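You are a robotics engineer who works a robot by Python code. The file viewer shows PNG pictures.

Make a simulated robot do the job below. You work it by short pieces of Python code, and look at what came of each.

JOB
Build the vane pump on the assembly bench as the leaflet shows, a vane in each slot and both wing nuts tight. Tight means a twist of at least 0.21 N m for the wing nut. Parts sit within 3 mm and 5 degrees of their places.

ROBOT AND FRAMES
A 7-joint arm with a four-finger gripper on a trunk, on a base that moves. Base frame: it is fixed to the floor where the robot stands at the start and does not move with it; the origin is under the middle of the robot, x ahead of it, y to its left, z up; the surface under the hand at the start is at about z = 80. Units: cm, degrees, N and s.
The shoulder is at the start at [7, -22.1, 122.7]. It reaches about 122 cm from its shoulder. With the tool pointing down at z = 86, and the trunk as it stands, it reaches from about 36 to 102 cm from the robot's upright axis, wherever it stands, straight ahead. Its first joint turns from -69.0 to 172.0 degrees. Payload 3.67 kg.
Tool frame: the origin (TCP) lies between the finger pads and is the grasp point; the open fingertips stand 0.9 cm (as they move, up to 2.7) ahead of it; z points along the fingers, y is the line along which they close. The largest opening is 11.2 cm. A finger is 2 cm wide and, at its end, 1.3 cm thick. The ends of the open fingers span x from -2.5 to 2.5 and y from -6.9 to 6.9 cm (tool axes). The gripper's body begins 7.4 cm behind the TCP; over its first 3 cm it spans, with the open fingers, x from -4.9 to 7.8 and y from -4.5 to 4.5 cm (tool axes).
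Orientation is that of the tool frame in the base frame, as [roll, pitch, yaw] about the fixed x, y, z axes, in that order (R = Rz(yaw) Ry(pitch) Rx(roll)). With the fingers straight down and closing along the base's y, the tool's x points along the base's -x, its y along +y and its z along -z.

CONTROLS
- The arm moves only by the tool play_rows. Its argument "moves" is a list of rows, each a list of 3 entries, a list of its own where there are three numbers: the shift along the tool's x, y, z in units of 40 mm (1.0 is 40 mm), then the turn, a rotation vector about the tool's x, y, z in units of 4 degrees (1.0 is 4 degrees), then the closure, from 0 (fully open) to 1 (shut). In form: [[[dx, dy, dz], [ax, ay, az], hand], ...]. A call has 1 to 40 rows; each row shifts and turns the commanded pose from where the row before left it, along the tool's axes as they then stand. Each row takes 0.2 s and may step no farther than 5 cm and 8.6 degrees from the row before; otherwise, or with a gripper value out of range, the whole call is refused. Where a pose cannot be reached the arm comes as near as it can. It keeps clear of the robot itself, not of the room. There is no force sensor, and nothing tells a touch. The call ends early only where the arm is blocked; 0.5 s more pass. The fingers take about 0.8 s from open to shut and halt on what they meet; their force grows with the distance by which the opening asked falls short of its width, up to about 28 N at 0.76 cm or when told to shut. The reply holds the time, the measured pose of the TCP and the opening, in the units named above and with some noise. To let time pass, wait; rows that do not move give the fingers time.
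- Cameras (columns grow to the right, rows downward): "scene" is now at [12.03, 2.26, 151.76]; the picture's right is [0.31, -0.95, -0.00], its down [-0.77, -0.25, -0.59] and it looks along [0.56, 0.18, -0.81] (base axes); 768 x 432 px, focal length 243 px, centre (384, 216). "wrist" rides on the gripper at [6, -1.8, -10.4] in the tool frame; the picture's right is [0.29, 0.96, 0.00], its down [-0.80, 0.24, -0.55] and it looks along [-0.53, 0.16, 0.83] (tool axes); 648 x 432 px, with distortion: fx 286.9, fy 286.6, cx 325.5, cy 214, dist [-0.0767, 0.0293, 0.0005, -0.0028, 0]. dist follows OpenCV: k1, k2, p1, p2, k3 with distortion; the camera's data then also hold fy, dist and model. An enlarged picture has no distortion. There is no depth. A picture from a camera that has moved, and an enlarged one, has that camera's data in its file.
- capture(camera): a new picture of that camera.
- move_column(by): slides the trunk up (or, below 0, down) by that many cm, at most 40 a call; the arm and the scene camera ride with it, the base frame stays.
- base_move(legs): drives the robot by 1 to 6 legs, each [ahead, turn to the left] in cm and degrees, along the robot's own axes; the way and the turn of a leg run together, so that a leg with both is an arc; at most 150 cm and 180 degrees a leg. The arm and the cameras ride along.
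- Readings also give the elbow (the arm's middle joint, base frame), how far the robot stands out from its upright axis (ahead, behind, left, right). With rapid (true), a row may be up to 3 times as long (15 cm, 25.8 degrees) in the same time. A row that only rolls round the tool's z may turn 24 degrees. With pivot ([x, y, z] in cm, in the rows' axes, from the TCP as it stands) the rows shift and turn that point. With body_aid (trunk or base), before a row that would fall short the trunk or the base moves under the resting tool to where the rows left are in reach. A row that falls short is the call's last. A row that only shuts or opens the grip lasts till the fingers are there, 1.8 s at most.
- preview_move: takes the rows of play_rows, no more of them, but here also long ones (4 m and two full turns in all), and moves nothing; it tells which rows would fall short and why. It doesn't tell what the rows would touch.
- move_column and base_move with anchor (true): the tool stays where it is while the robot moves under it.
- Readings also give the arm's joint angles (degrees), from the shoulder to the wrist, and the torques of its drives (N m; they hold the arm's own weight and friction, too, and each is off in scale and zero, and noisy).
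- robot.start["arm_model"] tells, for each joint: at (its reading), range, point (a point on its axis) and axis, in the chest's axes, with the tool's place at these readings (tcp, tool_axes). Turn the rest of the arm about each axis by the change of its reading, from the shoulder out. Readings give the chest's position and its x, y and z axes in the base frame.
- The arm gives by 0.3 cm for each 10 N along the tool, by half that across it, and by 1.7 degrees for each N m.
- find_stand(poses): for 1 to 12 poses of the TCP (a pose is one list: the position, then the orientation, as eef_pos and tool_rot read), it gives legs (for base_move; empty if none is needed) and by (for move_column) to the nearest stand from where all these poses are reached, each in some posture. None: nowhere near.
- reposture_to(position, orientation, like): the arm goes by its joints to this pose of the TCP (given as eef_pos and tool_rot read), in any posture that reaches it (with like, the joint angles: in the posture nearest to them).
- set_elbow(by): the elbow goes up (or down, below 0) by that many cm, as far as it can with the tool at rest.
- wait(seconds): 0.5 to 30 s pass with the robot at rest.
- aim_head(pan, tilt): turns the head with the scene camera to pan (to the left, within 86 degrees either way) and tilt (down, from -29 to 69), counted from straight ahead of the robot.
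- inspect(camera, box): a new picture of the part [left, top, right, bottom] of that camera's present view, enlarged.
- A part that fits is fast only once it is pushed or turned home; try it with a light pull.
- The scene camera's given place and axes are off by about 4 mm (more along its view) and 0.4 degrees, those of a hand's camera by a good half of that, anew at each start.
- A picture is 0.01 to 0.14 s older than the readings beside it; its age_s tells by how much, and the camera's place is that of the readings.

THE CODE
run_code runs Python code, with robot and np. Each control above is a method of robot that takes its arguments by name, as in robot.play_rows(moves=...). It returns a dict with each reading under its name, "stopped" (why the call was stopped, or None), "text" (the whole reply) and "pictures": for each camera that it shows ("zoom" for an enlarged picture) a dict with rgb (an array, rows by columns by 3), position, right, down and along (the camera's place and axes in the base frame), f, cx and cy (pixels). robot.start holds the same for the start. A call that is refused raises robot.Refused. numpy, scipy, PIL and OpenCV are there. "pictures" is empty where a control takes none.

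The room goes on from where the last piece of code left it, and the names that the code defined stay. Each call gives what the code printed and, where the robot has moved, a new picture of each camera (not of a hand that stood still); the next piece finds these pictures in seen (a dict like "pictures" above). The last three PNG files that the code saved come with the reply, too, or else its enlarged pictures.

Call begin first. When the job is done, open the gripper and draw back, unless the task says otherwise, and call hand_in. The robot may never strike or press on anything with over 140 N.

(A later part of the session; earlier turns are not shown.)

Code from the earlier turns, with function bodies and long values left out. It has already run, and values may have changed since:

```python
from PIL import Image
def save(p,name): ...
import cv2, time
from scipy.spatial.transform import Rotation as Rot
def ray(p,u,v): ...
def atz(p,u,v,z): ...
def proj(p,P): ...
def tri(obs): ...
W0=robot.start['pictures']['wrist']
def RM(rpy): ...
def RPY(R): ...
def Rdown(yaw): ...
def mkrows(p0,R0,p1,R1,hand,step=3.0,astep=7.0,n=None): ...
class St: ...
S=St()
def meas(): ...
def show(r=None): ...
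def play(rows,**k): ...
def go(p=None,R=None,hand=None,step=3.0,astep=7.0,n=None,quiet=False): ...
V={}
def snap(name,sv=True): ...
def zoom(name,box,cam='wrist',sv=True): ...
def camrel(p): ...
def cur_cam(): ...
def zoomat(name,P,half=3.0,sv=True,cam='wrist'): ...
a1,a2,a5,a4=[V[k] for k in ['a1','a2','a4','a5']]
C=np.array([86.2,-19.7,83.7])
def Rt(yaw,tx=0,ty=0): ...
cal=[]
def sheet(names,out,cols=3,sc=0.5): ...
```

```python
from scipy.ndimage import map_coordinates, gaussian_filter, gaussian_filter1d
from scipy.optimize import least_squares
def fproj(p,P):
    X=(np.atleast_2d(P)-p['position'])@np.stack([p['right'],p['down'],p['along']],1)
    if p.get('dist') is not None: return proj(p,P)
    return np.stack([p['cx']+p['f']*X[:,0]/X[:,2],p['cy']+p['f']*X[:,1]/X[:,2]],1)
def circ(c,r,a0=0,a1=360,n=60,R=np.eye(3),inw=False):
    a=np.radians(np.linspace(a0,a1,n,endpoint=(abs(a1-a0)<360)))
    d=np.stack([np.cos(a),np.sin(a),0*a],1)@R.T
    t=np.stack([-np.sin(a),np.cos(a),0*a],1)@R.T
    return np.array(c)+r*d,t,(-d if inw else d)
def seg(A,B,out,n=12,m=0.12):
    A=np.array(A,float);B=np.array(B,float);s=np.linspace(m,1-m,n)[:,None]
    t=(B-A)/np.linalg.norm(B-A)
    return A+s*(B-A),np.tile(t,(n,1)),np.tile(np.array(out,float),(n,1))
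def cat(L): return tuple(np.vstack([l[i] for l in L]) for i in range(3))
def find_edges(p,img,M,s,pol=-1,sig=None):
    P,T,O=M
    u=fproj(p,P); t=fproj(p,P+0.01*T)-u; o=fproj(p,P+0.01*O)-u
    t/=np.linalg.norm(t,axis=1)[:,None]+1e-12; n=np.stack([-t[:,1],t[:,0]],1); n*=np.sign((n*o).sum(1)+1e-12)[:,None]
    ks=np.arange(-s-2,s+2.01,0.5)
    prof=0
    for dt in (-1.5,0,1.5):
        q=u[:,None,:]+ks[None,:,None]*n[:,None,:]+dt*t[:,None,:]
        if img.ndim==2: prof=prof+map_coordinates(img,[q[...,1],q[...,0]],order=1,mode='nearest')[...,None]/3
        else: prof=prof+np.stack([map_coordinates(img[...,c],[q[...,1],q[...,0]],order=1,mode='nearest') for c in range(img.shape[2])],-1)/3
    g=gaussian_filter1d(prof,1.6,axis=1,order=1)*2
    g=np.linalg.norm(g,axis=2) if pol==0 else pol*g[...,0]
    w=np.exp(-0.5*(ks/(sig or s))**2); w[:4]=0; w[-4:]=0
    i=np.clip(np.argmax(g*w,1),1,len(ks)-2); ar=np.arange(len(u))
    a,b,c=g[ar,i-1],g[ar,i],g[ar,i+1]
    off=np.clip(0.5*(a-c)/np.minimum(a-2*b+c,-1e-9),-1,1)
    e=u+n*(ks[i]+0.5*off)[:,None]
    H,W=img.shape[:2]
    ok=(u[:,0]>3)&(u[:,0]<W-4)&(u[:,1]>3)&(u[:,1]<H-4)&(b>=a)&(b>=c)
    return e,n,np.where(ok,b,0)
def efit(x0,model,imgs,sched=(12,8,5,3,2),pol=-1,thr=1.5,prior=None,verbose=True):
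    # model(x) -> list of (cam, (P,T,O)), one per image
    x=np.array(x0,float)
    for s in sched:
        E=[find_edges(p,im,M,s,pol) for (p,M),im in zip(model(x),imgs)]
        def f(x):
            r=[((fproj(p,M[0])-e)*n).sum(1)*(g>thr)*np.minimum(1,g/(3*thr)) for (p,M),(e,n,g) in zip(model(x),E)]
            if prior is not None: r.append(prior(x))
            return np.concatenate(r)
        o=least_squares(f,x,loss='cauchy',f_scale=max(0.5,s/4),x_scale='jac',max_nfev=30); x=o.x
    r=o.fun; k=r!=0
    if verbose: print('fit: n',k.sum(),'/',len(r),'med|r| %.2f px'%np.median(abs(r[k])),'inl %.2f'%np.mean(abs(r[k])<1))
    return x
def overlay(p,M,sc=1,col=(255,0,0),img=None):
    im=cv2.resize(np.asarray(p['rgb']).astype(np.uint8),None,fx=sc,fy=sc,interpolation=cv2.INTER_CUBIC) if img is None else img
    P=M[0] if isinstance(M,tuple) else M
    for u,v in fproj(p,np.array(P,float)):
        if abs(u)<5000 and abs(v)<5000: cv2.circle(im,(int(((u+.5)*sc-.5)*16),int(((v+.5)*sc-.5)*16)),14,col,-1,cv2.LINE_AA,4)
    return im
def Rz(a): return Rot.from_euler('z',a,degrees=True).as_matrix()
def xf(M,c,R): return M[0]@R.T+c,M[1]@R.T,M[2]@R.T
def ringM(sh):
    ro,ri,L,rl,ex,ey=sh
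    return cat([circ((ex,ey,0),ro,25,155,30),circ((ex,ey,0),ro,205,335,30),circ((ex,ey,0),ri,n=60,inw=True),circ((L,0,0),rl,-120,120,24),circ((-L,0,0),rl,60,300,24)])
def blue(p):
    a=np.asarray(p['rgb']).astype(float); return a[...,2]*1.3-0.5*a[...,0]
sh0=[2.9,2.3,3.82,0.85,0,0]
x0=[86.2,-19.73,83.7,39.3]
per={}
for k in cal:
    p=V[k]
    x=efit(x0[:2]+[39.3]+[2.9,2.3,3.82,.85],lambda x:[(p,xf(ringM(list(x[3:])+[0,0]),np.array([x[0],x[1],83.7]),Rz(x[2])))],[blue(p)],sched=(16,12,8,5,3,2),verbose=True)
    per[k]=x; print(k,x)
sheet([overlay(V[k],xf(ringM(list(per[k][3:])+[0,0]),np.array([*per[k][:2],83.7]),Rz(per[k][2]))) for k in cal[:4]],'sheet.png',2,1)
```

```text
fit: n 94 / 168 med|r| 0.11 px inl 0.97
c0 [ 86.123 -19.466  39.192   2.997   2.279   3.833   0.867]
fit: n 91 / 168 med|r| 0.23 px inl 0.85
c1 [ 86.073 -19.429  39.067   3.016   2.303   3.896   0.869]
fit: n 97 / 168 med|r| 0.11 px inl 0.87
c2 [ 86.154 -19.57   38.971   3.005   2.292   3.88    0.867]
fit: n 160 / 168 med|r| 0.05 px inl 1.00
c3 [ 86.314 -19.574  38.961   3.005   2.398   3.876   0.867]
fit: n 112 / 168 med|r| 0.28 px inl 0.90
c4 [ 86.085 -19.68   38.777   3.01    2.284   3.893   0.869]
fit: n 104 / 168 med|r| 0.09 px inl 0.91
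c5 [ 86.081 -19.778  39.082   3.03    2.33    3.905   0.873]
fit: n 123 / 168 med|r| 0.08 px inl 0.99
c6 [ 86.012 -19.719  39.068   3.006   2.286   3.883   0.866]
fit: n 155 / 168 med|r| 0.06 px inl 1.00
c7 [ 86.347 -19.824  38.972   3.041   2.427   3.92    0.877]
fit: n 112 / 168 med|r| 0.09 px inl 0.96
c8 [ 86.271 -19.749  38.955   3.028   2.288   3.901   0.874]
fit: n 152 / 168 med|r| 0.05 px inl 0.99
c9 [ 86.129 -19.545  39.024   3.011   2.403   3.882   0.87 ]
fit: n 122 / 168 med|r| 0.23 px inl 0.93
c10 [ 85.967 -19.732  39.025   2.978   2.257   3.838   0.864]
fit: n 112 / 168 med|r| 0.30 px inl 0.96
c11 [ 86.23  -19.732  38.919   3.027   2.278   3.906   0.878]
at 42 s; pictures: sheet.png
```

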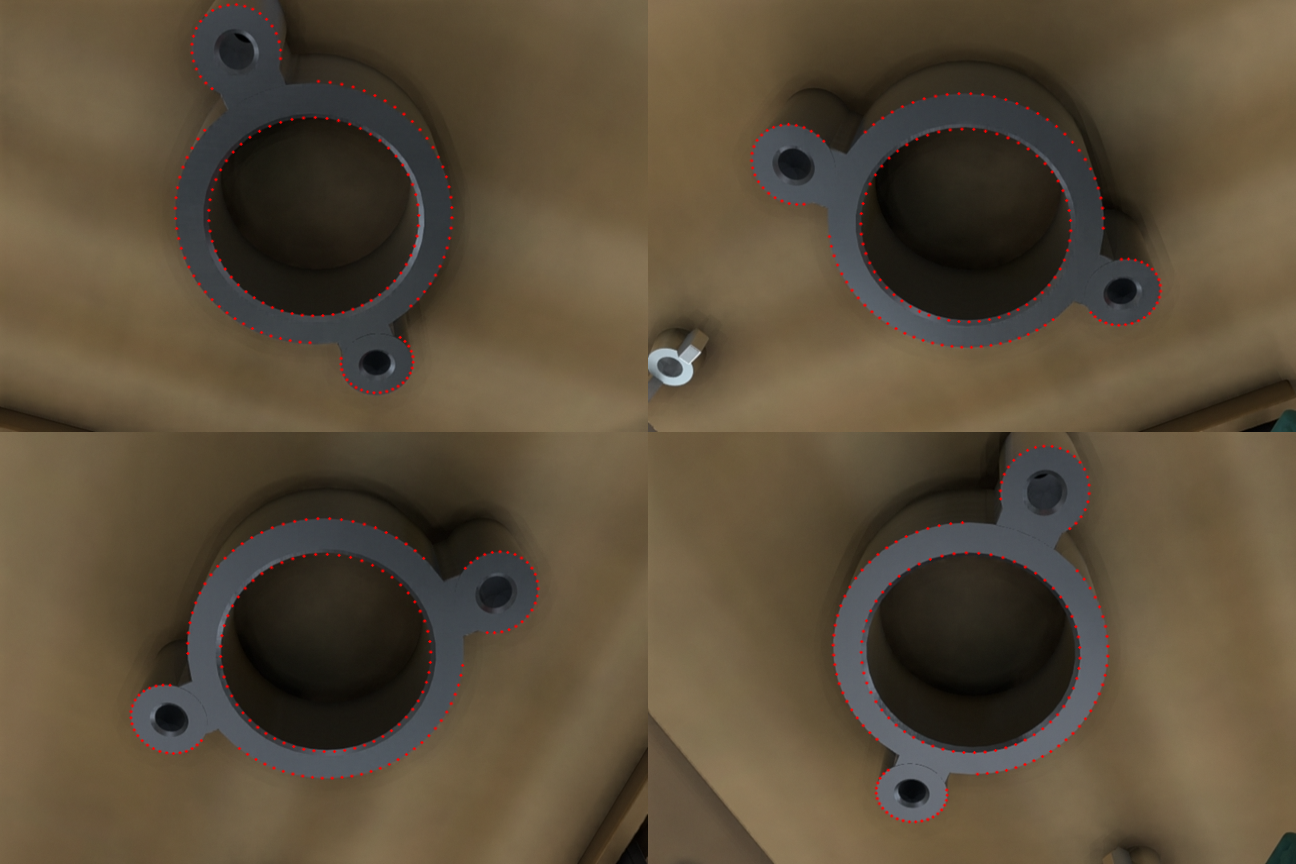

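```python
def ringO(s=1.0):
    ro,L,rl=3.0*s,3.872*s,0.866*s
    return cat([circ((0,0,0),ro,25,155,40),circ((0,0,0),ro,205,335,40),circ((L,0,0),rl,-120,120,30),circ((-L,0,0),rl,60,300,30)])
def gray(p): return np.asarray(p['rgb']).astype(float)
obs={}
for k in cal:
    p=V[k]
    x=efit([*per[k][:2],83.7,39.0],lambda x:[(p,xf(ringO(),x[:3],Rz(x[3])))],[gray(p)],sched=(4,3,2),pol=0,verbose=False)
    Rc=np.stack([p['right'],p['down'],p['along']],1)
    obs[k]=(Rc.T@(x[:3]-p['position']),Rc.T@Rz(x[3]))
    print(k,x,camrel(p)[0])
t0=np.mean([camrel(V[k])[0] for k in cal],0); Rc0=Rot.from_matrix([camrel(V[k])[1] for k in cal]).mean().as_matrix()
print(t0,Rc0)
for src in ['cam','eef']:
    def f(x):
        r=[]
        for k in cal:
            p=V[k]
            if src=='cam': Rc=np.stack([p['right'],p['down'],p['along']],1); o=p['position']
            else: Rc=p['R']@Rc0; o=p['tcp']+p['R']@t0
            o=o+Rc@x[3:6]; Rc=Rc@Rot.from_rotvec(x[6:9],degrees=True).as_matrix()
            r.append(o+Rc@obs[k][0]*x[9]-x[:3])
        return np.concatenate(r+[x[3:6]*0.1,x[6:9]*0.1])
    o=least_squares(f,[*C,0,0,0,0,0,0,1]); print(src,o.x,'rms',np.sqrt(np.mean(o.fun[:-6]**2))); print(o.fun[:-6].reshape(-1,3).T)
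```

```text
c0 [ 86.076 -19.479  83.672  38.983] [  6.066  -1.904 -10.306]
c1 [ 86.108 -19.449  83.8    39.067] [  6.023  -1.757 -10.391]
c2 [ 86.157 -19.579  83.73   38.972] [  6.037  -1.559 -10.317]
c3 [ 86.31  -19.582  83.72   38.965] [  6.102  -1.616 -10.262]
c4 [ 86.108 -19.676  83.732  39.007] [  6.075  -1.651 -10.279]
c5 [ 86.029 -19.746  83.845  39.049] [  6.214  -1.843 -10.462]
c6 [ 86.015 -19.717  83.725  39.042] [  6.105  -1.766 -10.385]
c7 [ 86.193 -19.847  83.906  38.966] [  6.157  -1.945 -10.584]
c8 [ 86.217 -19.724  83.846  38.952] [  6.172  -1.756 -10.479]
c9 [ 86.109 -19.562  83.756  39.038] [  6.233  -1.689 -10.49 ]
c10 [ 86.027 -19.719  83.511  39.108] [  6.258  -1.802 -10.312]
c11 [ 86.184 -19.745  83.82   39.021] [  6.138  -1.792 -10.352]
[  6.132  -1.757 -10.385] [[ 0.288 -0.797 -0.531]
 [ 0.958  0.24   0.159]
 [ 0.001 -0.554  0.833]]
cam [ 86.084 -19.598  84.066   0.221  -0.162   0.269  -0.609  -0.274  -0.224   0.97 ] rms 0.05235638054903756
[[ 0.046 -0.009 -0.047  0.08  -0.035 -0.026 -0.009 -0.033  0.08  -0.02  -0.037  0.009]
 [-0.003  0.005 -0.041  0.046  0.036 -0.009 -0.004 -0.131  0.075  0.071 -0.021 -0.024]
 [-0.071 -0.007 -0.014 -0.085 -0.015  0.037 -0.022  0.136  0.058  0.056 -0.047 -0.025]]
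eef [ 86.171 -19.655  84.039   0.139   0.015   0.263  -0.131  -0.199  -0.124   0.973] rms 0.05628438821878919
[[-0.007 -0.056  0.056  0.158 -0.162 -0.021 -0.058 -0.009  0.055  0.05   0.015 -0.021]
 [-0.073  0.031 -0.048 -0.013 -0.024 -0.027 -0.025  0.079  0.065  0.006 -0.003  0.032]
 [ 0.009  0.002  0.055  0.047  0.086 -0.044 -0.027 -0.046 -0.027 -0.077  0.008  0.015]]
at 42 s; pictures: none, as the robot has not moved
```

```python
def ring_in_cam(p,x0=[86.15,-19.7,83.8,39.0]):
    x=efit(x0,lambda x:[(p,xf(ringO(),x[:3],Rz(x[3])))],[gray(p)],sched=(12,8,4,3,2),pol=0,verbose=False)
    return x
def tst(dp):
    go(S.p+dp,quiet=True); a=np.array(S.r['eef_pos'])
    snap('tf',False); p=zoom('t',[230,90,420,250],sv=False)
    x=ring_in_cam(p)
    Rc=np.stack([p['right'],p['down'],p['along']],1)
    rel=Rdown(0)@Rc0@Rc.T@(x[:3]-p['position'])
    print('cmd',S.p,'eef',a,p['tcp'],'cam',p['position']-Rdown(0)@t0,'vis',np.array([86.15,-19.7,83.8])-rel-Rdown(0)@t0,S.r['tool_rot'])
for dp in [(0,0,0)]*4+[(0.05,0,0)]*4+[(0,0.05,0)]*4+[(-0.1,-0.1,0)]*2+[(0,0,-0.1)]*3: tst(np.array(dp))
```

```text
cmd [ 85.2 -19.7  88.7] eef [ 85.27 -19.8   88.51] [ 85.27 -19.8   88.51] cam [ 85.282 -19.853  88.485] vis [ 85.244 -19.786  88.456] [179.8, -0.1, 180.0]
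cmd [ 85.2 -19.7  88.7] eef [ 85.22 -19.91  88.51] [ 85.22 -19.91  88.52] cam [ 85.212 -19.893  88.515] vis [ 85.166 -19.847  88.521] [179.8, -0.1, 180.0]
cmd [ 85.2 -19.7  88.7] eef [ 85.22 -19.91  88.51] [ 85.22 -19.91  88.51] cam [ 85.222 -19.893  88.515] vis [ 85.169 -19.846  88.518] [179.8, -0.1, 180.0]
cmd [ 85.2 -19.7  88.7] eef [ 85.22 -19.91  88.51] [ 85.22 -19.91  88.51] cam [ 85.222 -19.893  88.515] vis [ 85.169 -19.845  88.517] [179.8, -0.1, 180.0]
cmd [ 85.25 -19.7   88.7 ] eef [ 85.3  -19.69  88.47] [ 85.3  -19.69  88.47] cam [ 85.232 -19.923  88.525] vis [ 85.252 -19.734  88.586] [179.9, -0.1, 180.0]
cmd [ 85.3 -19.7  88.7] eef [ 85.3  -19.69  88.46] [ 85.3  -19.69  88.46] cam [ 85.232 -19.933  88.515] vis [ 85.254 -19.736  88.584] [179.8, -0.1, 180.0]
cmd [ 85.35 -19.7   88.7 ] eef [ 85.3  -19.7   88.47] [ 85.3  -19.7   88.47] cam [ 85.232 -19.933  88.525] vis [ 85.253 -19.739  88.585] [179.8, -0.1, 180.0]
cmd [ 85.4 -19.7  88.7] eef [ 85.38 -19.7   88.6 ] [ 85.38 -19.7   88.59] cam [ 85.342 -19.673  88.555] vis [ 85.338 -19.63   88.653] [179.9, -0.1, 180.0]
cmd [ 85.4  -19.65  88.7 ] eef [ 85.38 -19.7   88.59] [ 85.38 -19.7   88.59] cam [ 85.342 -19.673  88.555] vis [ 85.338 -19.634  88.652] [179.8, -0.1, 180.0]
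cmd [ 85.4 -19.6  88.7] eef [ 85.25 -19.56  88.52] [ 85.25 -19.55  88.52] cam [ 85.422 -19.753  88.675] vis [ 85.258 -19.549  88.696] [179.8, -0.1, 180.0]
cmd [ 85.4  -19.55  88.7 ] eef [ 85.25 -19.55  88.52] [ 85.25 -19.55  88.52] cam [ 85.422 -19.763  88.675] vis [ 85.257 -19.554  88.69 ] [179.8, -0.1, 180.0]
cmd [ 85.4 -19.5  88.7] eef [ 85.33 -19.4   88.59] [ 85.33 -19.39  88.6 ] cam [ 85.262 -19.473  88.625] vis [ 85.29  -19.387  88.619] [179.8, -0.1, 180.0]
cmd [ 85.3 -19.6  88.7] eef [ 85.22 -19.64  88.68] [ 85.23 -19.64  88.66] cam [ 85.302 -19.753  88.555] vis [ 85.245 -19.548  88.685] [179.8, -0.1, 179.9]
cmd [ 85.2 -19.7  88.7] eef [ 85.23 -19.78  88.65] [ 85.23 -19.78  88.64] cam [ 85.282 -19.833  88.575] vis [ 85.152 -19.722  88.624] [179.8, -0.1, 179.9]
cmd [ 85.2 -19.7  88.6] eef [ 85.16 -19.61  88.48] [ 85.15 -19.6   88.48] cam [ 85.192 -19.743  88.595] vis [ 85.139 -19.637  88.587] [179.9, -0.1, 180.0]
cmd [ 85.2 -19.7  88.5] eef [ 85.07 -19.77  88.39] [ 85.07 -19.78  88.4 ] cam [ 85.222 -19.823  88.475] vis [ 85.165 -19.668  88.448] [179.8, -0.1, 180.0]
cmd [ 85.2 -19.7  88.4] eef [ 85.17 -19.75  88.38] [ 85.17 -19.77  88.37] cam [ 85.132 -19.703  88.315] vis [ 85.123 -19.681  88.345] [179.8, -0.1, 180.0]
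at 59 s; pictures: scene, wrist, 177_zoom.png, 181_zoom.png, 185_zoom.png
```

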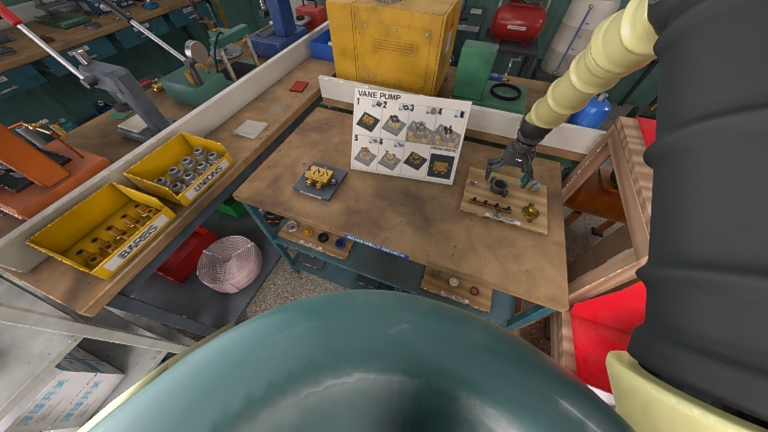

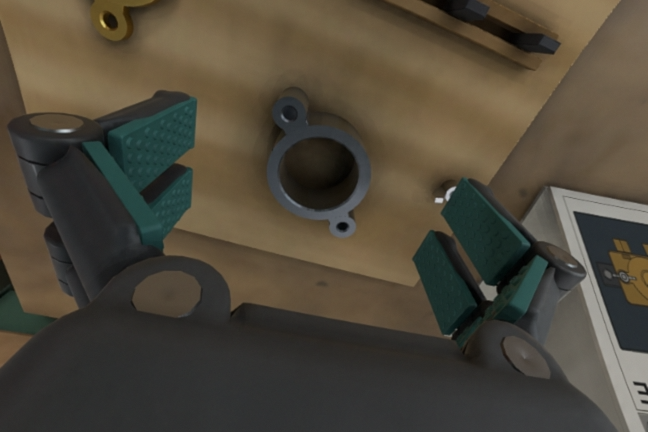

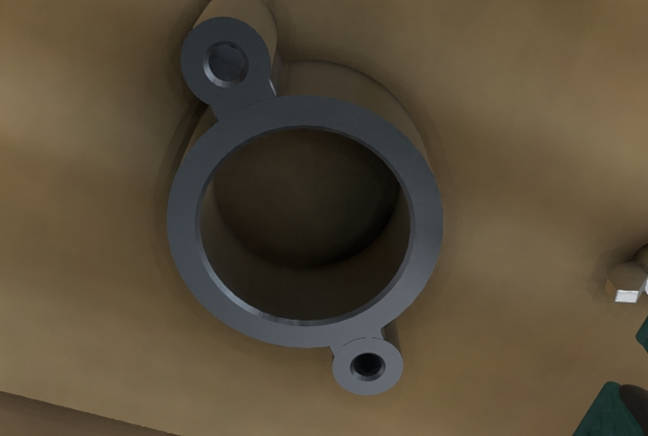

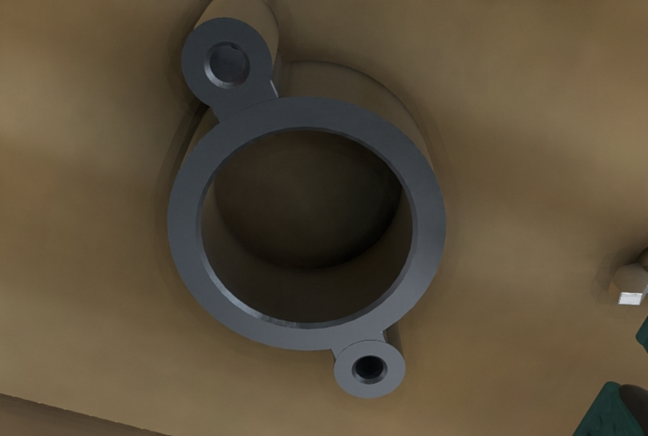

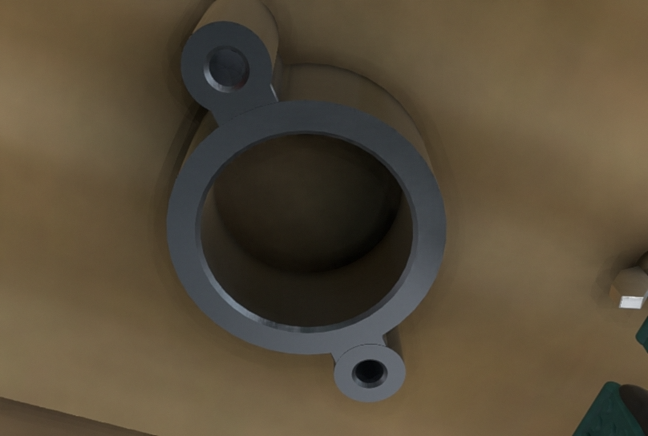

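```python
def avgpose(p):
    Rc1=np.stack([p['right0'],p['down0'],p['along0']],1) if 'right0' in p else np.stack([p['right'],p['down'],p['along']],1)
    o1=p.get('position0',p['position'])
    R1=Rc1@Rc0.T
    R=Rot.from_matrix([R1,p['R']]).mean().as_matrix()
    return 0.5*(o1-R@t0+p['tcp']),R
def f(x):
    r=[]
    for k in cal:
        t,R=avgpose(V[k])
        o=t+R@(t0+x[3:6]); Rc=R@Rc0@Rot.from_rotvec(x[6:9],degrees=True).as_matrix()
        r.append(o+Rc@obs[k][0]*x[9]-x[:3])
    return np.concatenate(r+[x[3:6]*0.04/0.2,x[6:9]*0.04/0.2])
o=least_squares(f,[*C,0,0,0,0,0,0,1]); print(o.x,'rms',np.sqrt(np.mean(o.fun[:-6]**2))); print(o.fun[:-6].reshape(-1,3).T)
J=o.jac; print('sd',0.04*np.sqrt(np.diag(np.linalg.inv(J.T@J))))
tC=t0+o.x[3:6]; RC=Rc0@Rot.from_rotvec(o.x[6:9],degrees=True).as_matrix(); print(tC)
def fix(p):
    if 'right0' not in p:
        for k in ['right','down','along','position']: p[k+'0']=np.array(p[k])
    t,R=avgpose(p); p['T']=t; p['RT']=R
    Rc=R@RC; p['position']=t+R@tC; p['right'],p['down'],p['along']=Rc.T
    return p
def toolcam(p):
    q=dict(p); q['position']=tC; q['right'],q['down'],q['along']=RC.T; return q
for k in V: fix(V[k])
def snap(name,sv=True,wait=True):
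    if wait: S.r=robot.wait(seconds=0.5)
    p=robot.capture(camera='wrist')['pictures']['wrist']
    p['tcp']=np.array(S.r['eef_pos']); p['R']=RM(S.r['tool_rot']); p['w']=S.r['width']; V[name]=fix(p)
    if sv: save(p,name+'.png')
    return p
def zoom(name,box,cam='wrist',sv=True):
    p=robot.inspect(camera=cam,box=[int(b) for b in box])['pictures']['zoom']
    p['tcp']=np.array(S.r['eef_pos']); p['R']=RM(S.r['tool_rot']); p['w']=S.r['width']; V[name]=fix(p) if cam=='wrist' else p
    if sv: save(p,name+'.png')
    return p
def grip(h):
    S.hand=h; r=play([[[0,0,0],[0,0,0],float(h)]]); return r['width']
go((84,-22,96),0)
for h in (0.4,0.7,0.85,1.0):
    print(h,grip(h)); snap('g%d'%(h*100),sv=h in(0.4,0.7))
zoom('g100z',[230,120,440,300])
zoomat('gs',(84,-22,99),9,cam='scene')
```

```text
[ 86.125 -19.628  84.059  -0.085   0.157   0.192  -0.179  -0.086  -0.075   0.974] rms 0.039495262148160265
[[ 0.026 -0.035 -0.     0.132 -0.101 -0.026 -0.025 -0.023  0.065  0.015 -0.032  0.004]
 [-0.039  0.022 -0.047  0.017  0.012 -0.025 -0.02  -0.024  0.073  0.034 -0.003  0.   ]
 [-0.031  0.003  0.02  -0.015  0.035 -0.001 -0.023  0.042  0.014 -0.013 -0.032  0.001]]
sd [0.014 0.014 0.07  0.061 0.056 0.104 0.161 0.172 0.19  0.005]
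[  6.046  -1.6   -10.193]
t 59.9 pos [83.85, -21.92, 96.15] rot [179.8, 0.2, 179.8] yaw -0.2 w 11.21 J [128.6, -2.0, -2.0, 88.2, 4.6, -40.5, -3.0] tq [50.55, 1.61, -2.28, -11.54, -0.5, -0.32, 0.56] stop None
0.4 6.68
0.7 3.37
0.85 1.66
1.0 0.0
at 64 s; pictures: scene, wrist, g70.png, g100z.png, gs.png
```

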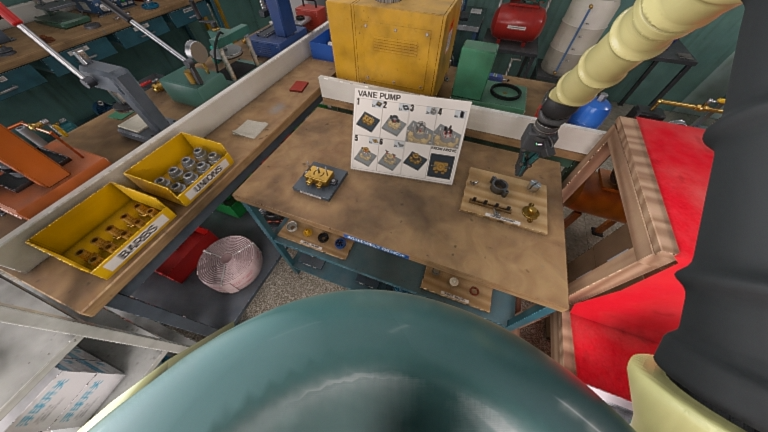

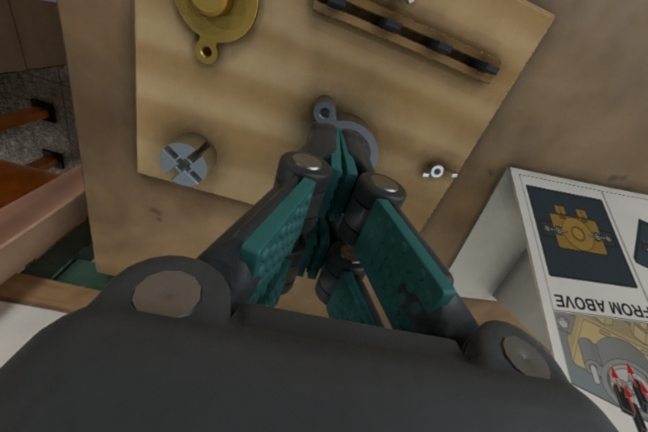

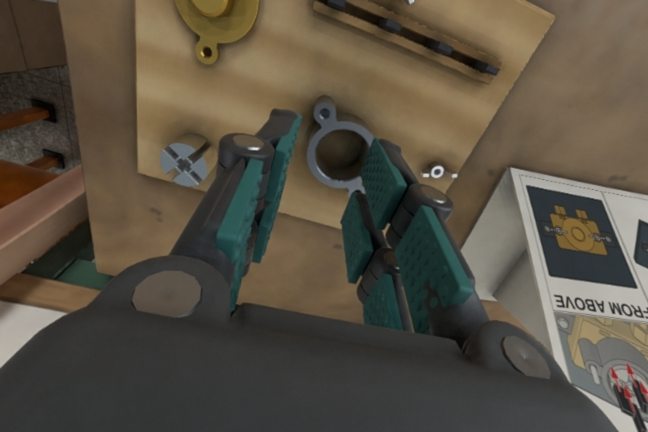

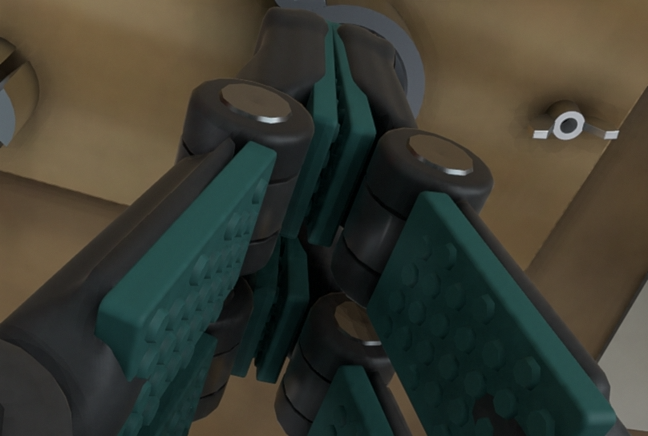

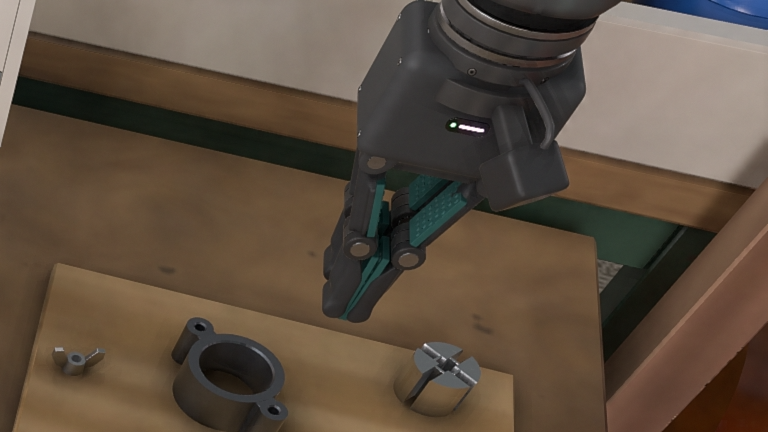

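```python
go((66,-15,100),0)
for w in (5.8,3.6,1.2,0.5):
    print(w,grip(1-w/11.21)); snap('tf',False); zoom('f%d'%(w*10),[215,75,440,225],sv=False)
grip(1); snap('tf',False); zoom('f0',[215,75,440,225],sv=False)
grip(0); snap('fopen',False)
sheet(['f58','f36','f12','f5'],'sheet.png',2,1)
go((62,30,100),0,step=4)
go((64,46,98),0)
snap('b1',False); zoomat('b1z',(68,47,85),7)
```

```text
t 66.2 pos [65.78, -14.92, 99.85] rot [-179.9, 0.2, 179.8] yaw -0.2 w 0.0 J [144.5, -6.9, 3.7, 116.1, 7.3, -27.9, 0.7] tq [39.88, 6.54, -3.16, -9.4, -0.35, -0.11, 0.56] stop None
5.8 5.81
3.6 3.58
1.2 1.21
0.5 0.57
t 76.4 pos [61.69, 30.03, 99.85] rot [-179.7, 0.1, 179.8] yaw -0.2 w 11.19 J [129.3, -16.8, 47.2, 90.6, -36.5, -48.3, 69.9] tq [42.09, 20.02, 7.88, -11.65, -0.18, -0.28, 0.58] stop None
t 78.2 pos [64.13, 46.09, 97.79] rot [180.0, 0.1, 179.8] yaw -0.2 w 11.19 J [106.1, -23.5, 66.0, 63.3, -61.7, -71.0, 79.0] tq [45.6, 12.01, 13.2, -7.86, -0.37, -0.37, 0.68] stop None
at 79 s; pictures: scene, wrist, sheet.png, b1z.png
```

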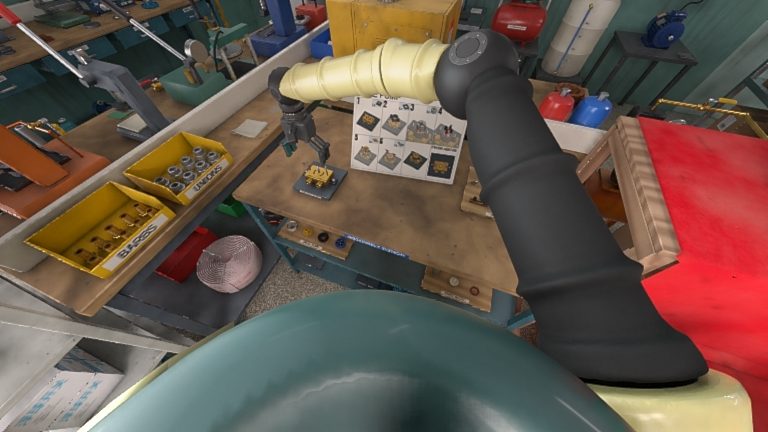

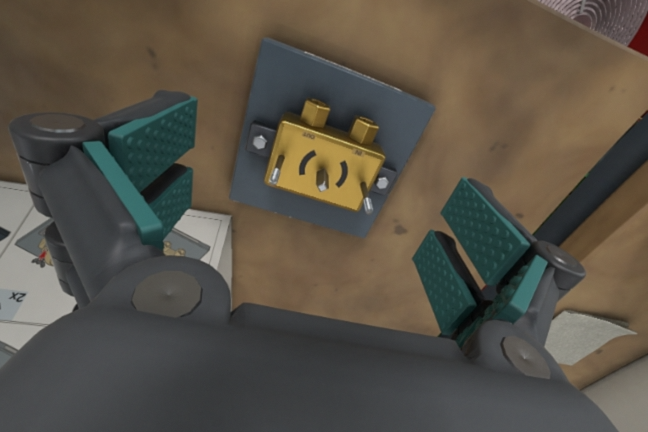

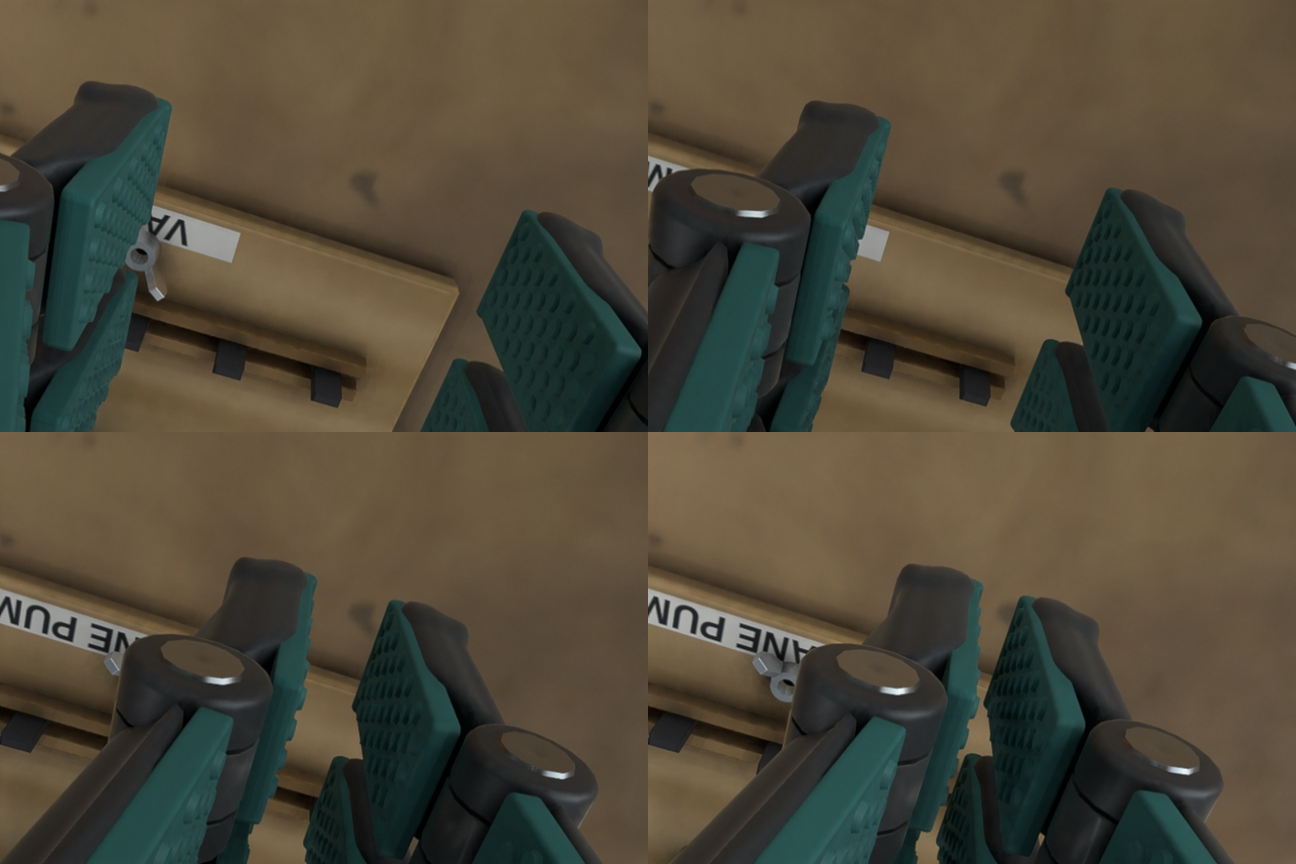

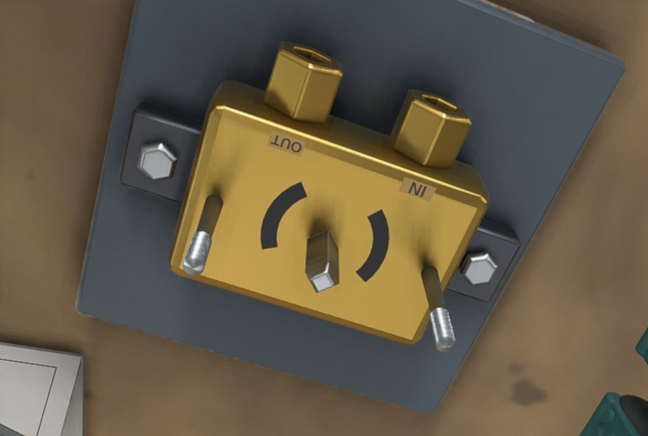

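```python
F0=np.array([67.5,46.5,86])
print(atz(V['b1z'],322,280,87),atz(V['b1z'],195,265,89),atz(V['b1z'],444,342,89))
fx=[]
for i,(yaw,tx,ty,h) in enumerate([(0,0,0,7),(45,0,0,8),(90,0,0,7),(135,0,0,8),(180,0,0,7),(90,0,20,8),(-45,0,0,8),(-80,0,0,7)]):
    R=Rt(yaw,tx,ty)
    go(F0-R[:,2]*h+R[:,0]*1.0,R,quiet=True)
    snap('d%df'%i,False); zoomat('d%d'%i,F0,5,sv=False); fx.append('d%d'%i); show()
sheet(fx[:4],'s1.png',2,1); sheet(fx[4:],'s2.png',2,1)
```

```text
[69.097 47.41  87.   ] [68.614 43.559 89.   ] [69.024 51.245 89.   ]
t 80.1 pos [66.42, 46.47, 92.89] rot [179.9, 0.1, 179.8] yaw -0.2 w 11.19 J [97.0, -23.5, 69.8, 57.9, -71.9, -74.3, 77.9] tq [47.15, 5.23, 13.84, -4.74, -0.17, 0.02, 0.54] stop None
t 82.4 pos [66.89, 45.82, 93.78] rot [179.9, 0.0, -135.2] yaw 44.8 w 11.19 J [95.3, -22.1, 73.0, 58.6, -75.5, -76.5, 33.4] tq [47.8, 4.27, 14.63, -4.85, -0.24, -0.23, 0.68] stop None
t 84.7 pos [67.49, 45.6, 92.77] rot [179.7, -0.2, -90.1] yaw 89.9 w 11.19 J [94.0, -21.8, 74.3, 57.7, -77.4, -77.7, -12.3] tq [47.74, 4.3, 14.77, -4.21, -0.34, -0.06, 0.47] stop None
t 87.1 pos [68.18, 46.02, 93.96] rot [179.8, -0.1, -45.0] yaw 135.0 w 11.19 J [93.5, -22.2, 75.8, 55.9, -78.4, -79.2, -58.4] tq [48.28, 4.03, 14.58, -4.47, -0.36, -0.1, 0.62] stop None
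t 89.4 pos [68.55, 46.51, 92.94] rot [179.8, 0.2, -0.3] yaw 179.7 w 11.19 J [91.5, -23.1, 77.6, 53.6, -80.9, -80.7, -104.1] tq [47.83, 1.48, 15.24, -4.43, -0.21, -0.16, 0.65] stop None
t 90.9 pos [68.56, 46.66, 93.0] rot [177.8, -2.7, -13.5] yaw 166.5 w 11.19 J [90.9, -23.8, 81.0, 53.3, -86.3, -85.1, -89.6] tq [48.04, 2.39, 14.72, -3.36, -0.29, -0.29, 0.58] stop None
t 91.8 pos [68.47, 46.7, 92.87] rot [177.9, -2.5, -15.5] yaw 164.5 w 11.19 J [91.0, -23.8, 80.8, 53.2, -86.0, -85.1, -87.7] tq [47.15, 0.57, 15.24, -3.13, -0.4, -0.24, 0.57] stop None
t 93.8 pos [68.3, 46.15, 91.91] rot [179.4, -3.4, -50.4] yaw 129.6 w 11.19 J [92.2, -23.5, 77.5, 54.4, -83.0, -82.9, -52.2] tq [47.19, 1.64, 15.09, -3.33, -0.31, -0.26, 0.59] stop None
at 94 s; pictures: scene, wrist, s1.png, s2.png
```

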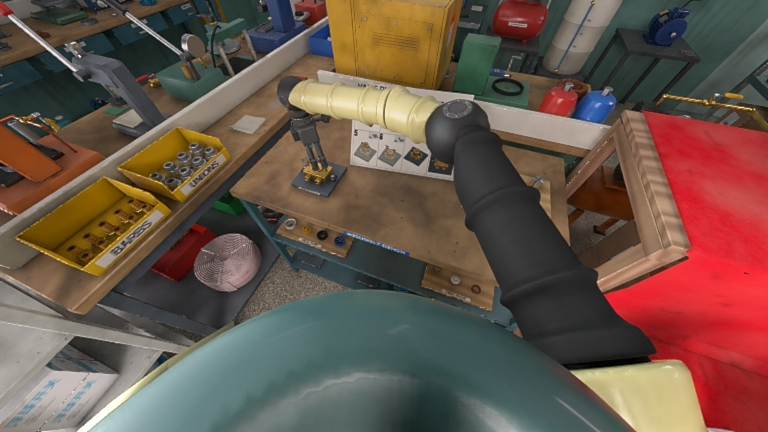

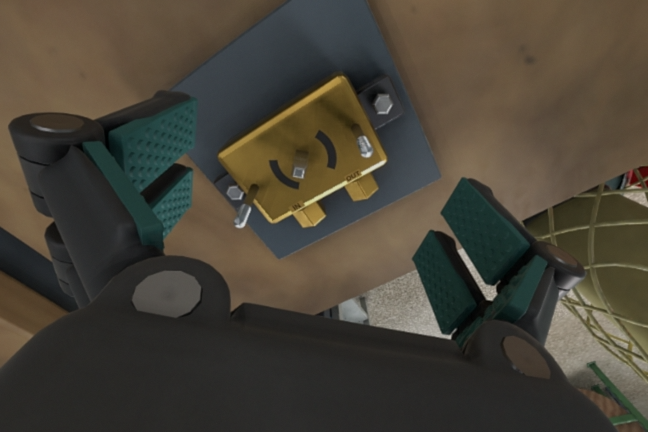

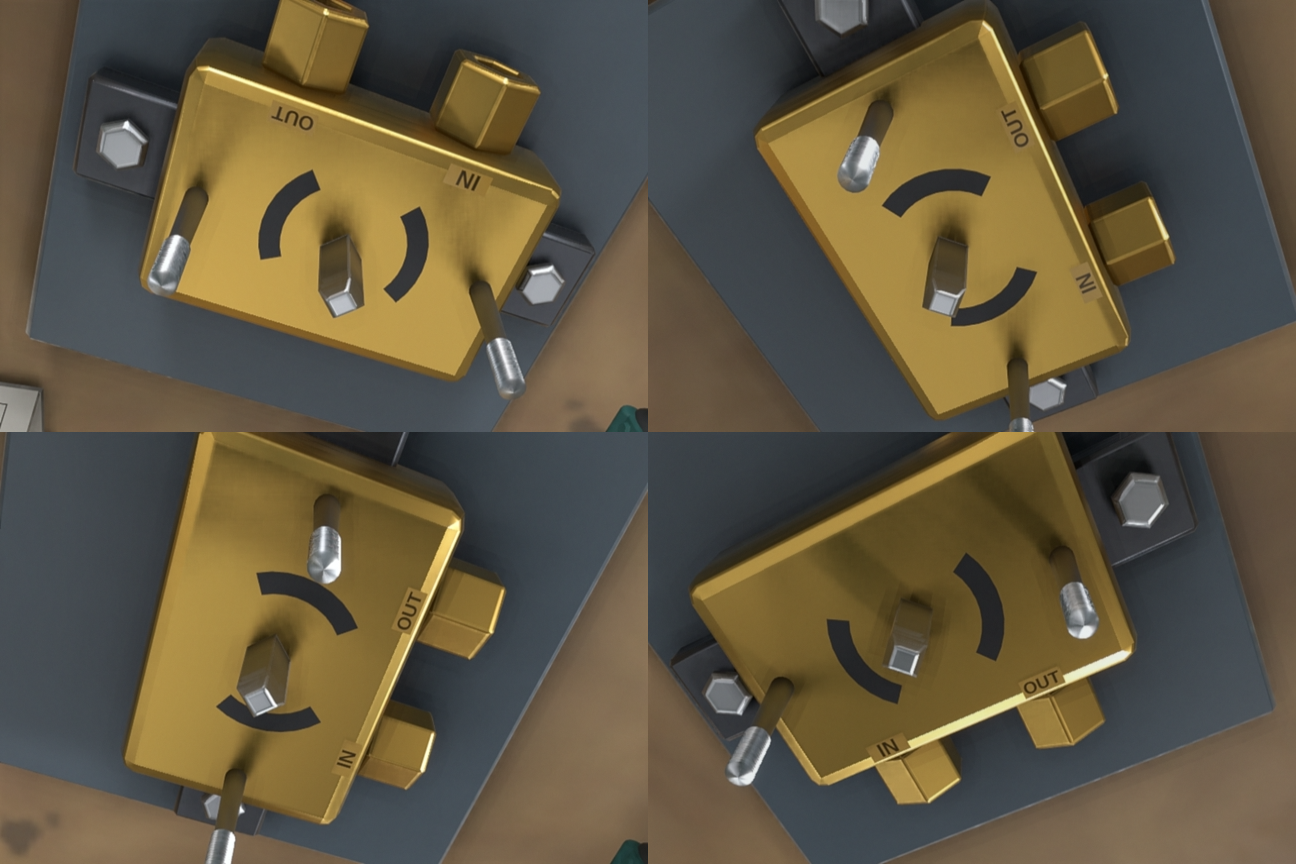

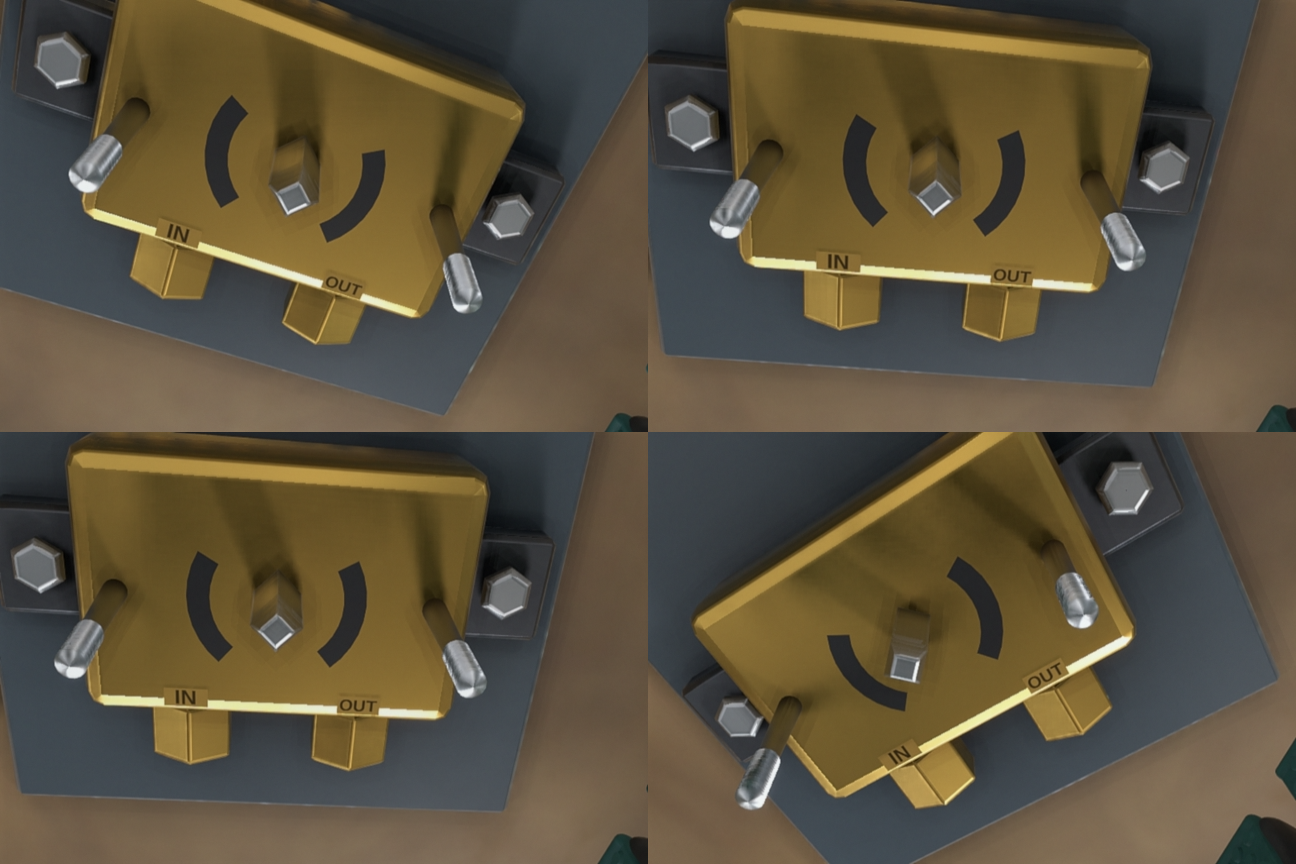

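```python
def play(rows,**k):
    for i in range(0,len(rows),40):
        r=robot.play_rows(moves=rows[i:i+40],**k); S.r=r
        extra=[l for l in r['text'].split('\n') if not any(l.startswith(s) for s in ['t:','eef_pos','tool_rot','width','joint','elbow','trunk','robot x','stands','chest','head'])]
        if extra: print('NOTE',extra)
        if r['stopped'] or any(('short' in l or 'block' in l) for l in extra):
            print('STOPPED',r['stopped']); S.p,S.R=meas(); S.fail=True; return r
    S.fail=False
    return r
S.p,S.R=meas()
go(S.p+[0,0,8])
go((60,20,102),90)
print(S.r['text'])
for i,(pan,tilt) in enumerate([(80,69),(-80,69)]):
    r=robot.aim_head(pan=pan,tilt=tilt); save(robot.capture(camera='scene')['pictures']['scene'],'h%d.png'%i)
r=robot.aim_head(pan=18,tilt=54)
```

```text
t 94.9 pos [68.17, 46.01, 99.85] rot [179.4, -3.4, -50.4] yaw 129.6 w 11.19 J [96.5, -22.9, 81.2, 55.2, -81.0, -86.7, -52.3] tq [48.27, 4.05, 15.05, -2.96, -0.2, -0.32, 0.55] stop None
t 97.6 pos [59.84, 19.75, 101.78] rot [-179.7, 0.4, -89.9] yaw 90.1 w 11.19 J [102.1, 10.1, 79.8, 104.2, -80.6, -79.1, 2.3] tq [46.92, 2.27, 18.93, -3.56, -0.2, -0.26, 0.58] stop None
t: 97.6
eef_pos: [59.84, 19.75, 101.78]
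tool_rot: [-179.7, 0.4, -89.9]
width: 11.19
joint angles: [102.1, 10.1, 79.8, 104.2, -80.6, -79.1, 2.3]
joint torques: [46.92, 2.27, 18.93, -3.56, -0.2, -0.26, 0.58]
elbow: [58.01, -27.72, 132.42]
joints allow a turn about the tool's z of: [200.0, -170.0]
trunk travel left (down, up): [-67.1, 16.9]
robot x, y, heading: [-0.14, 0.13, -0.3]
stands out: [67.6, 28.0, 30.0, 34.9]
chest position: [0.05, -0.02, 122.0]
chest axes: [[1.0, 0.0, -0.0001], [0.0, 1.0, 0.0003], [0.0001, -0.0003, 1.0]]
head pan, tilt: [18.3, 54.1]
at 104 s; pictures: scene, wrist, h0.png, h1.png
```

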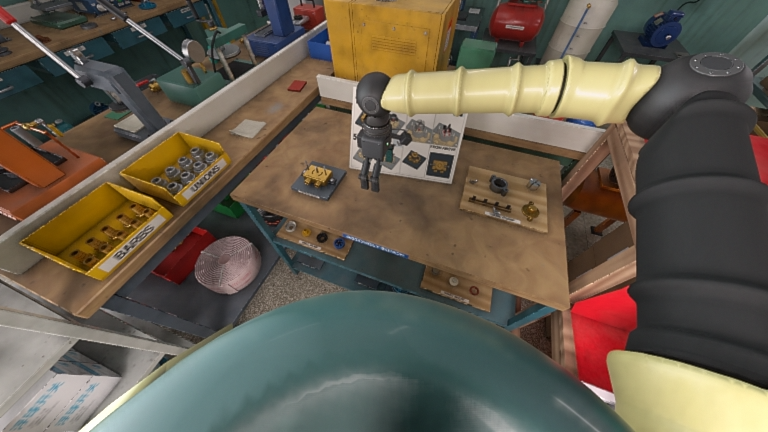

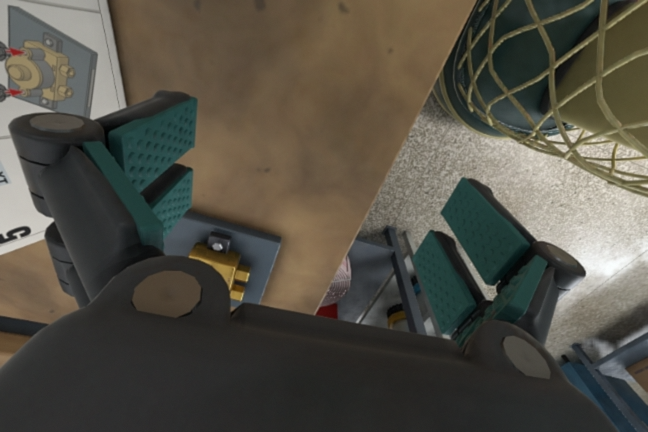

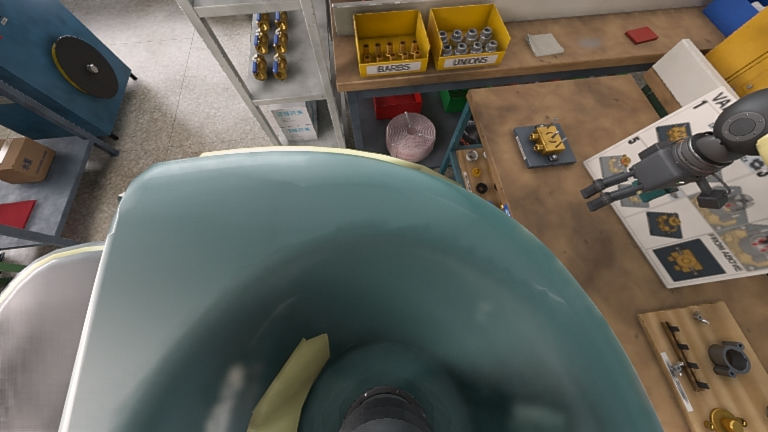

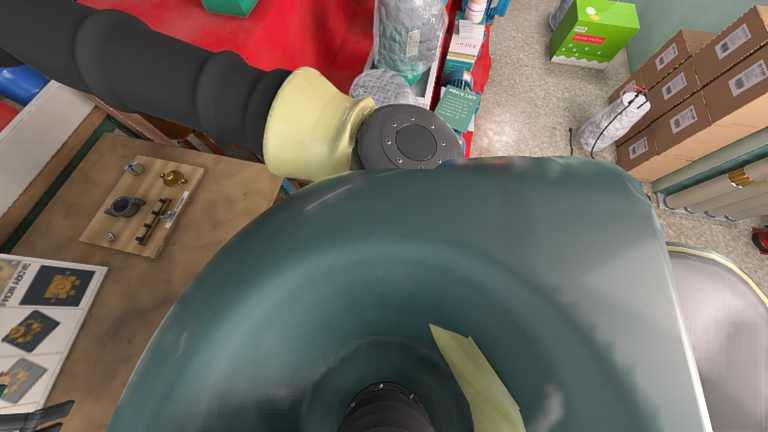

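```python
S.r=robot.base_move(legs=[[0,30]]); print(S.r['text'])
S.r=robot.set_elbow(by=15); show(); print(S.r['elbow'])
S.r=robot.aim_head(pan=0,tilt=50)
S.p,S.R=meas()
```

```text
t: 106.3
eef_pos: [41.81, 47.2, 101.82]
tool_rot: [-179.7, 0.4, -59.9]
width: 11.19
joint angles: [102.2, 10.1, 79.7, 104.3, -80.5, -79.0, 2.2]
joint torques: [47.31, 4.27, 18.83, -3.07, -0.31, -0.17, 0.57]
elbow: [63.93, 4.85, 132.38]
trunk travel left (down, up): [-66.8, 17.2]
robot x, y, heading: [-0.12, 0.25, 30.1]
stands out: [67.6, 28.0, 30.0, 34.9]
chest position: [0.02, 0.01, 121.95]
chest axes: [[0.8649, 0.502, -0.0002], [-0.502, 0.8649, 0.0007], [0.0005, -0.0005, 1.0]]
head pan, tilt: [18.0, 54.0]
t 108.0 pos [41.82, 47.22, 101.78] rot [-179.7, 0.4, -59.9] yaw 120.1 w 11.19 J [121.4, 3.1, 59.9, 104.3, -62.0, -58.3, -5.3] tq [43.81, 9.79, 14.04, -7.7, -0.35, -0.43, 0.4] stop None
[56.48, 7.81, 147.67]
at 109 s; pictures: scene, wrist
```

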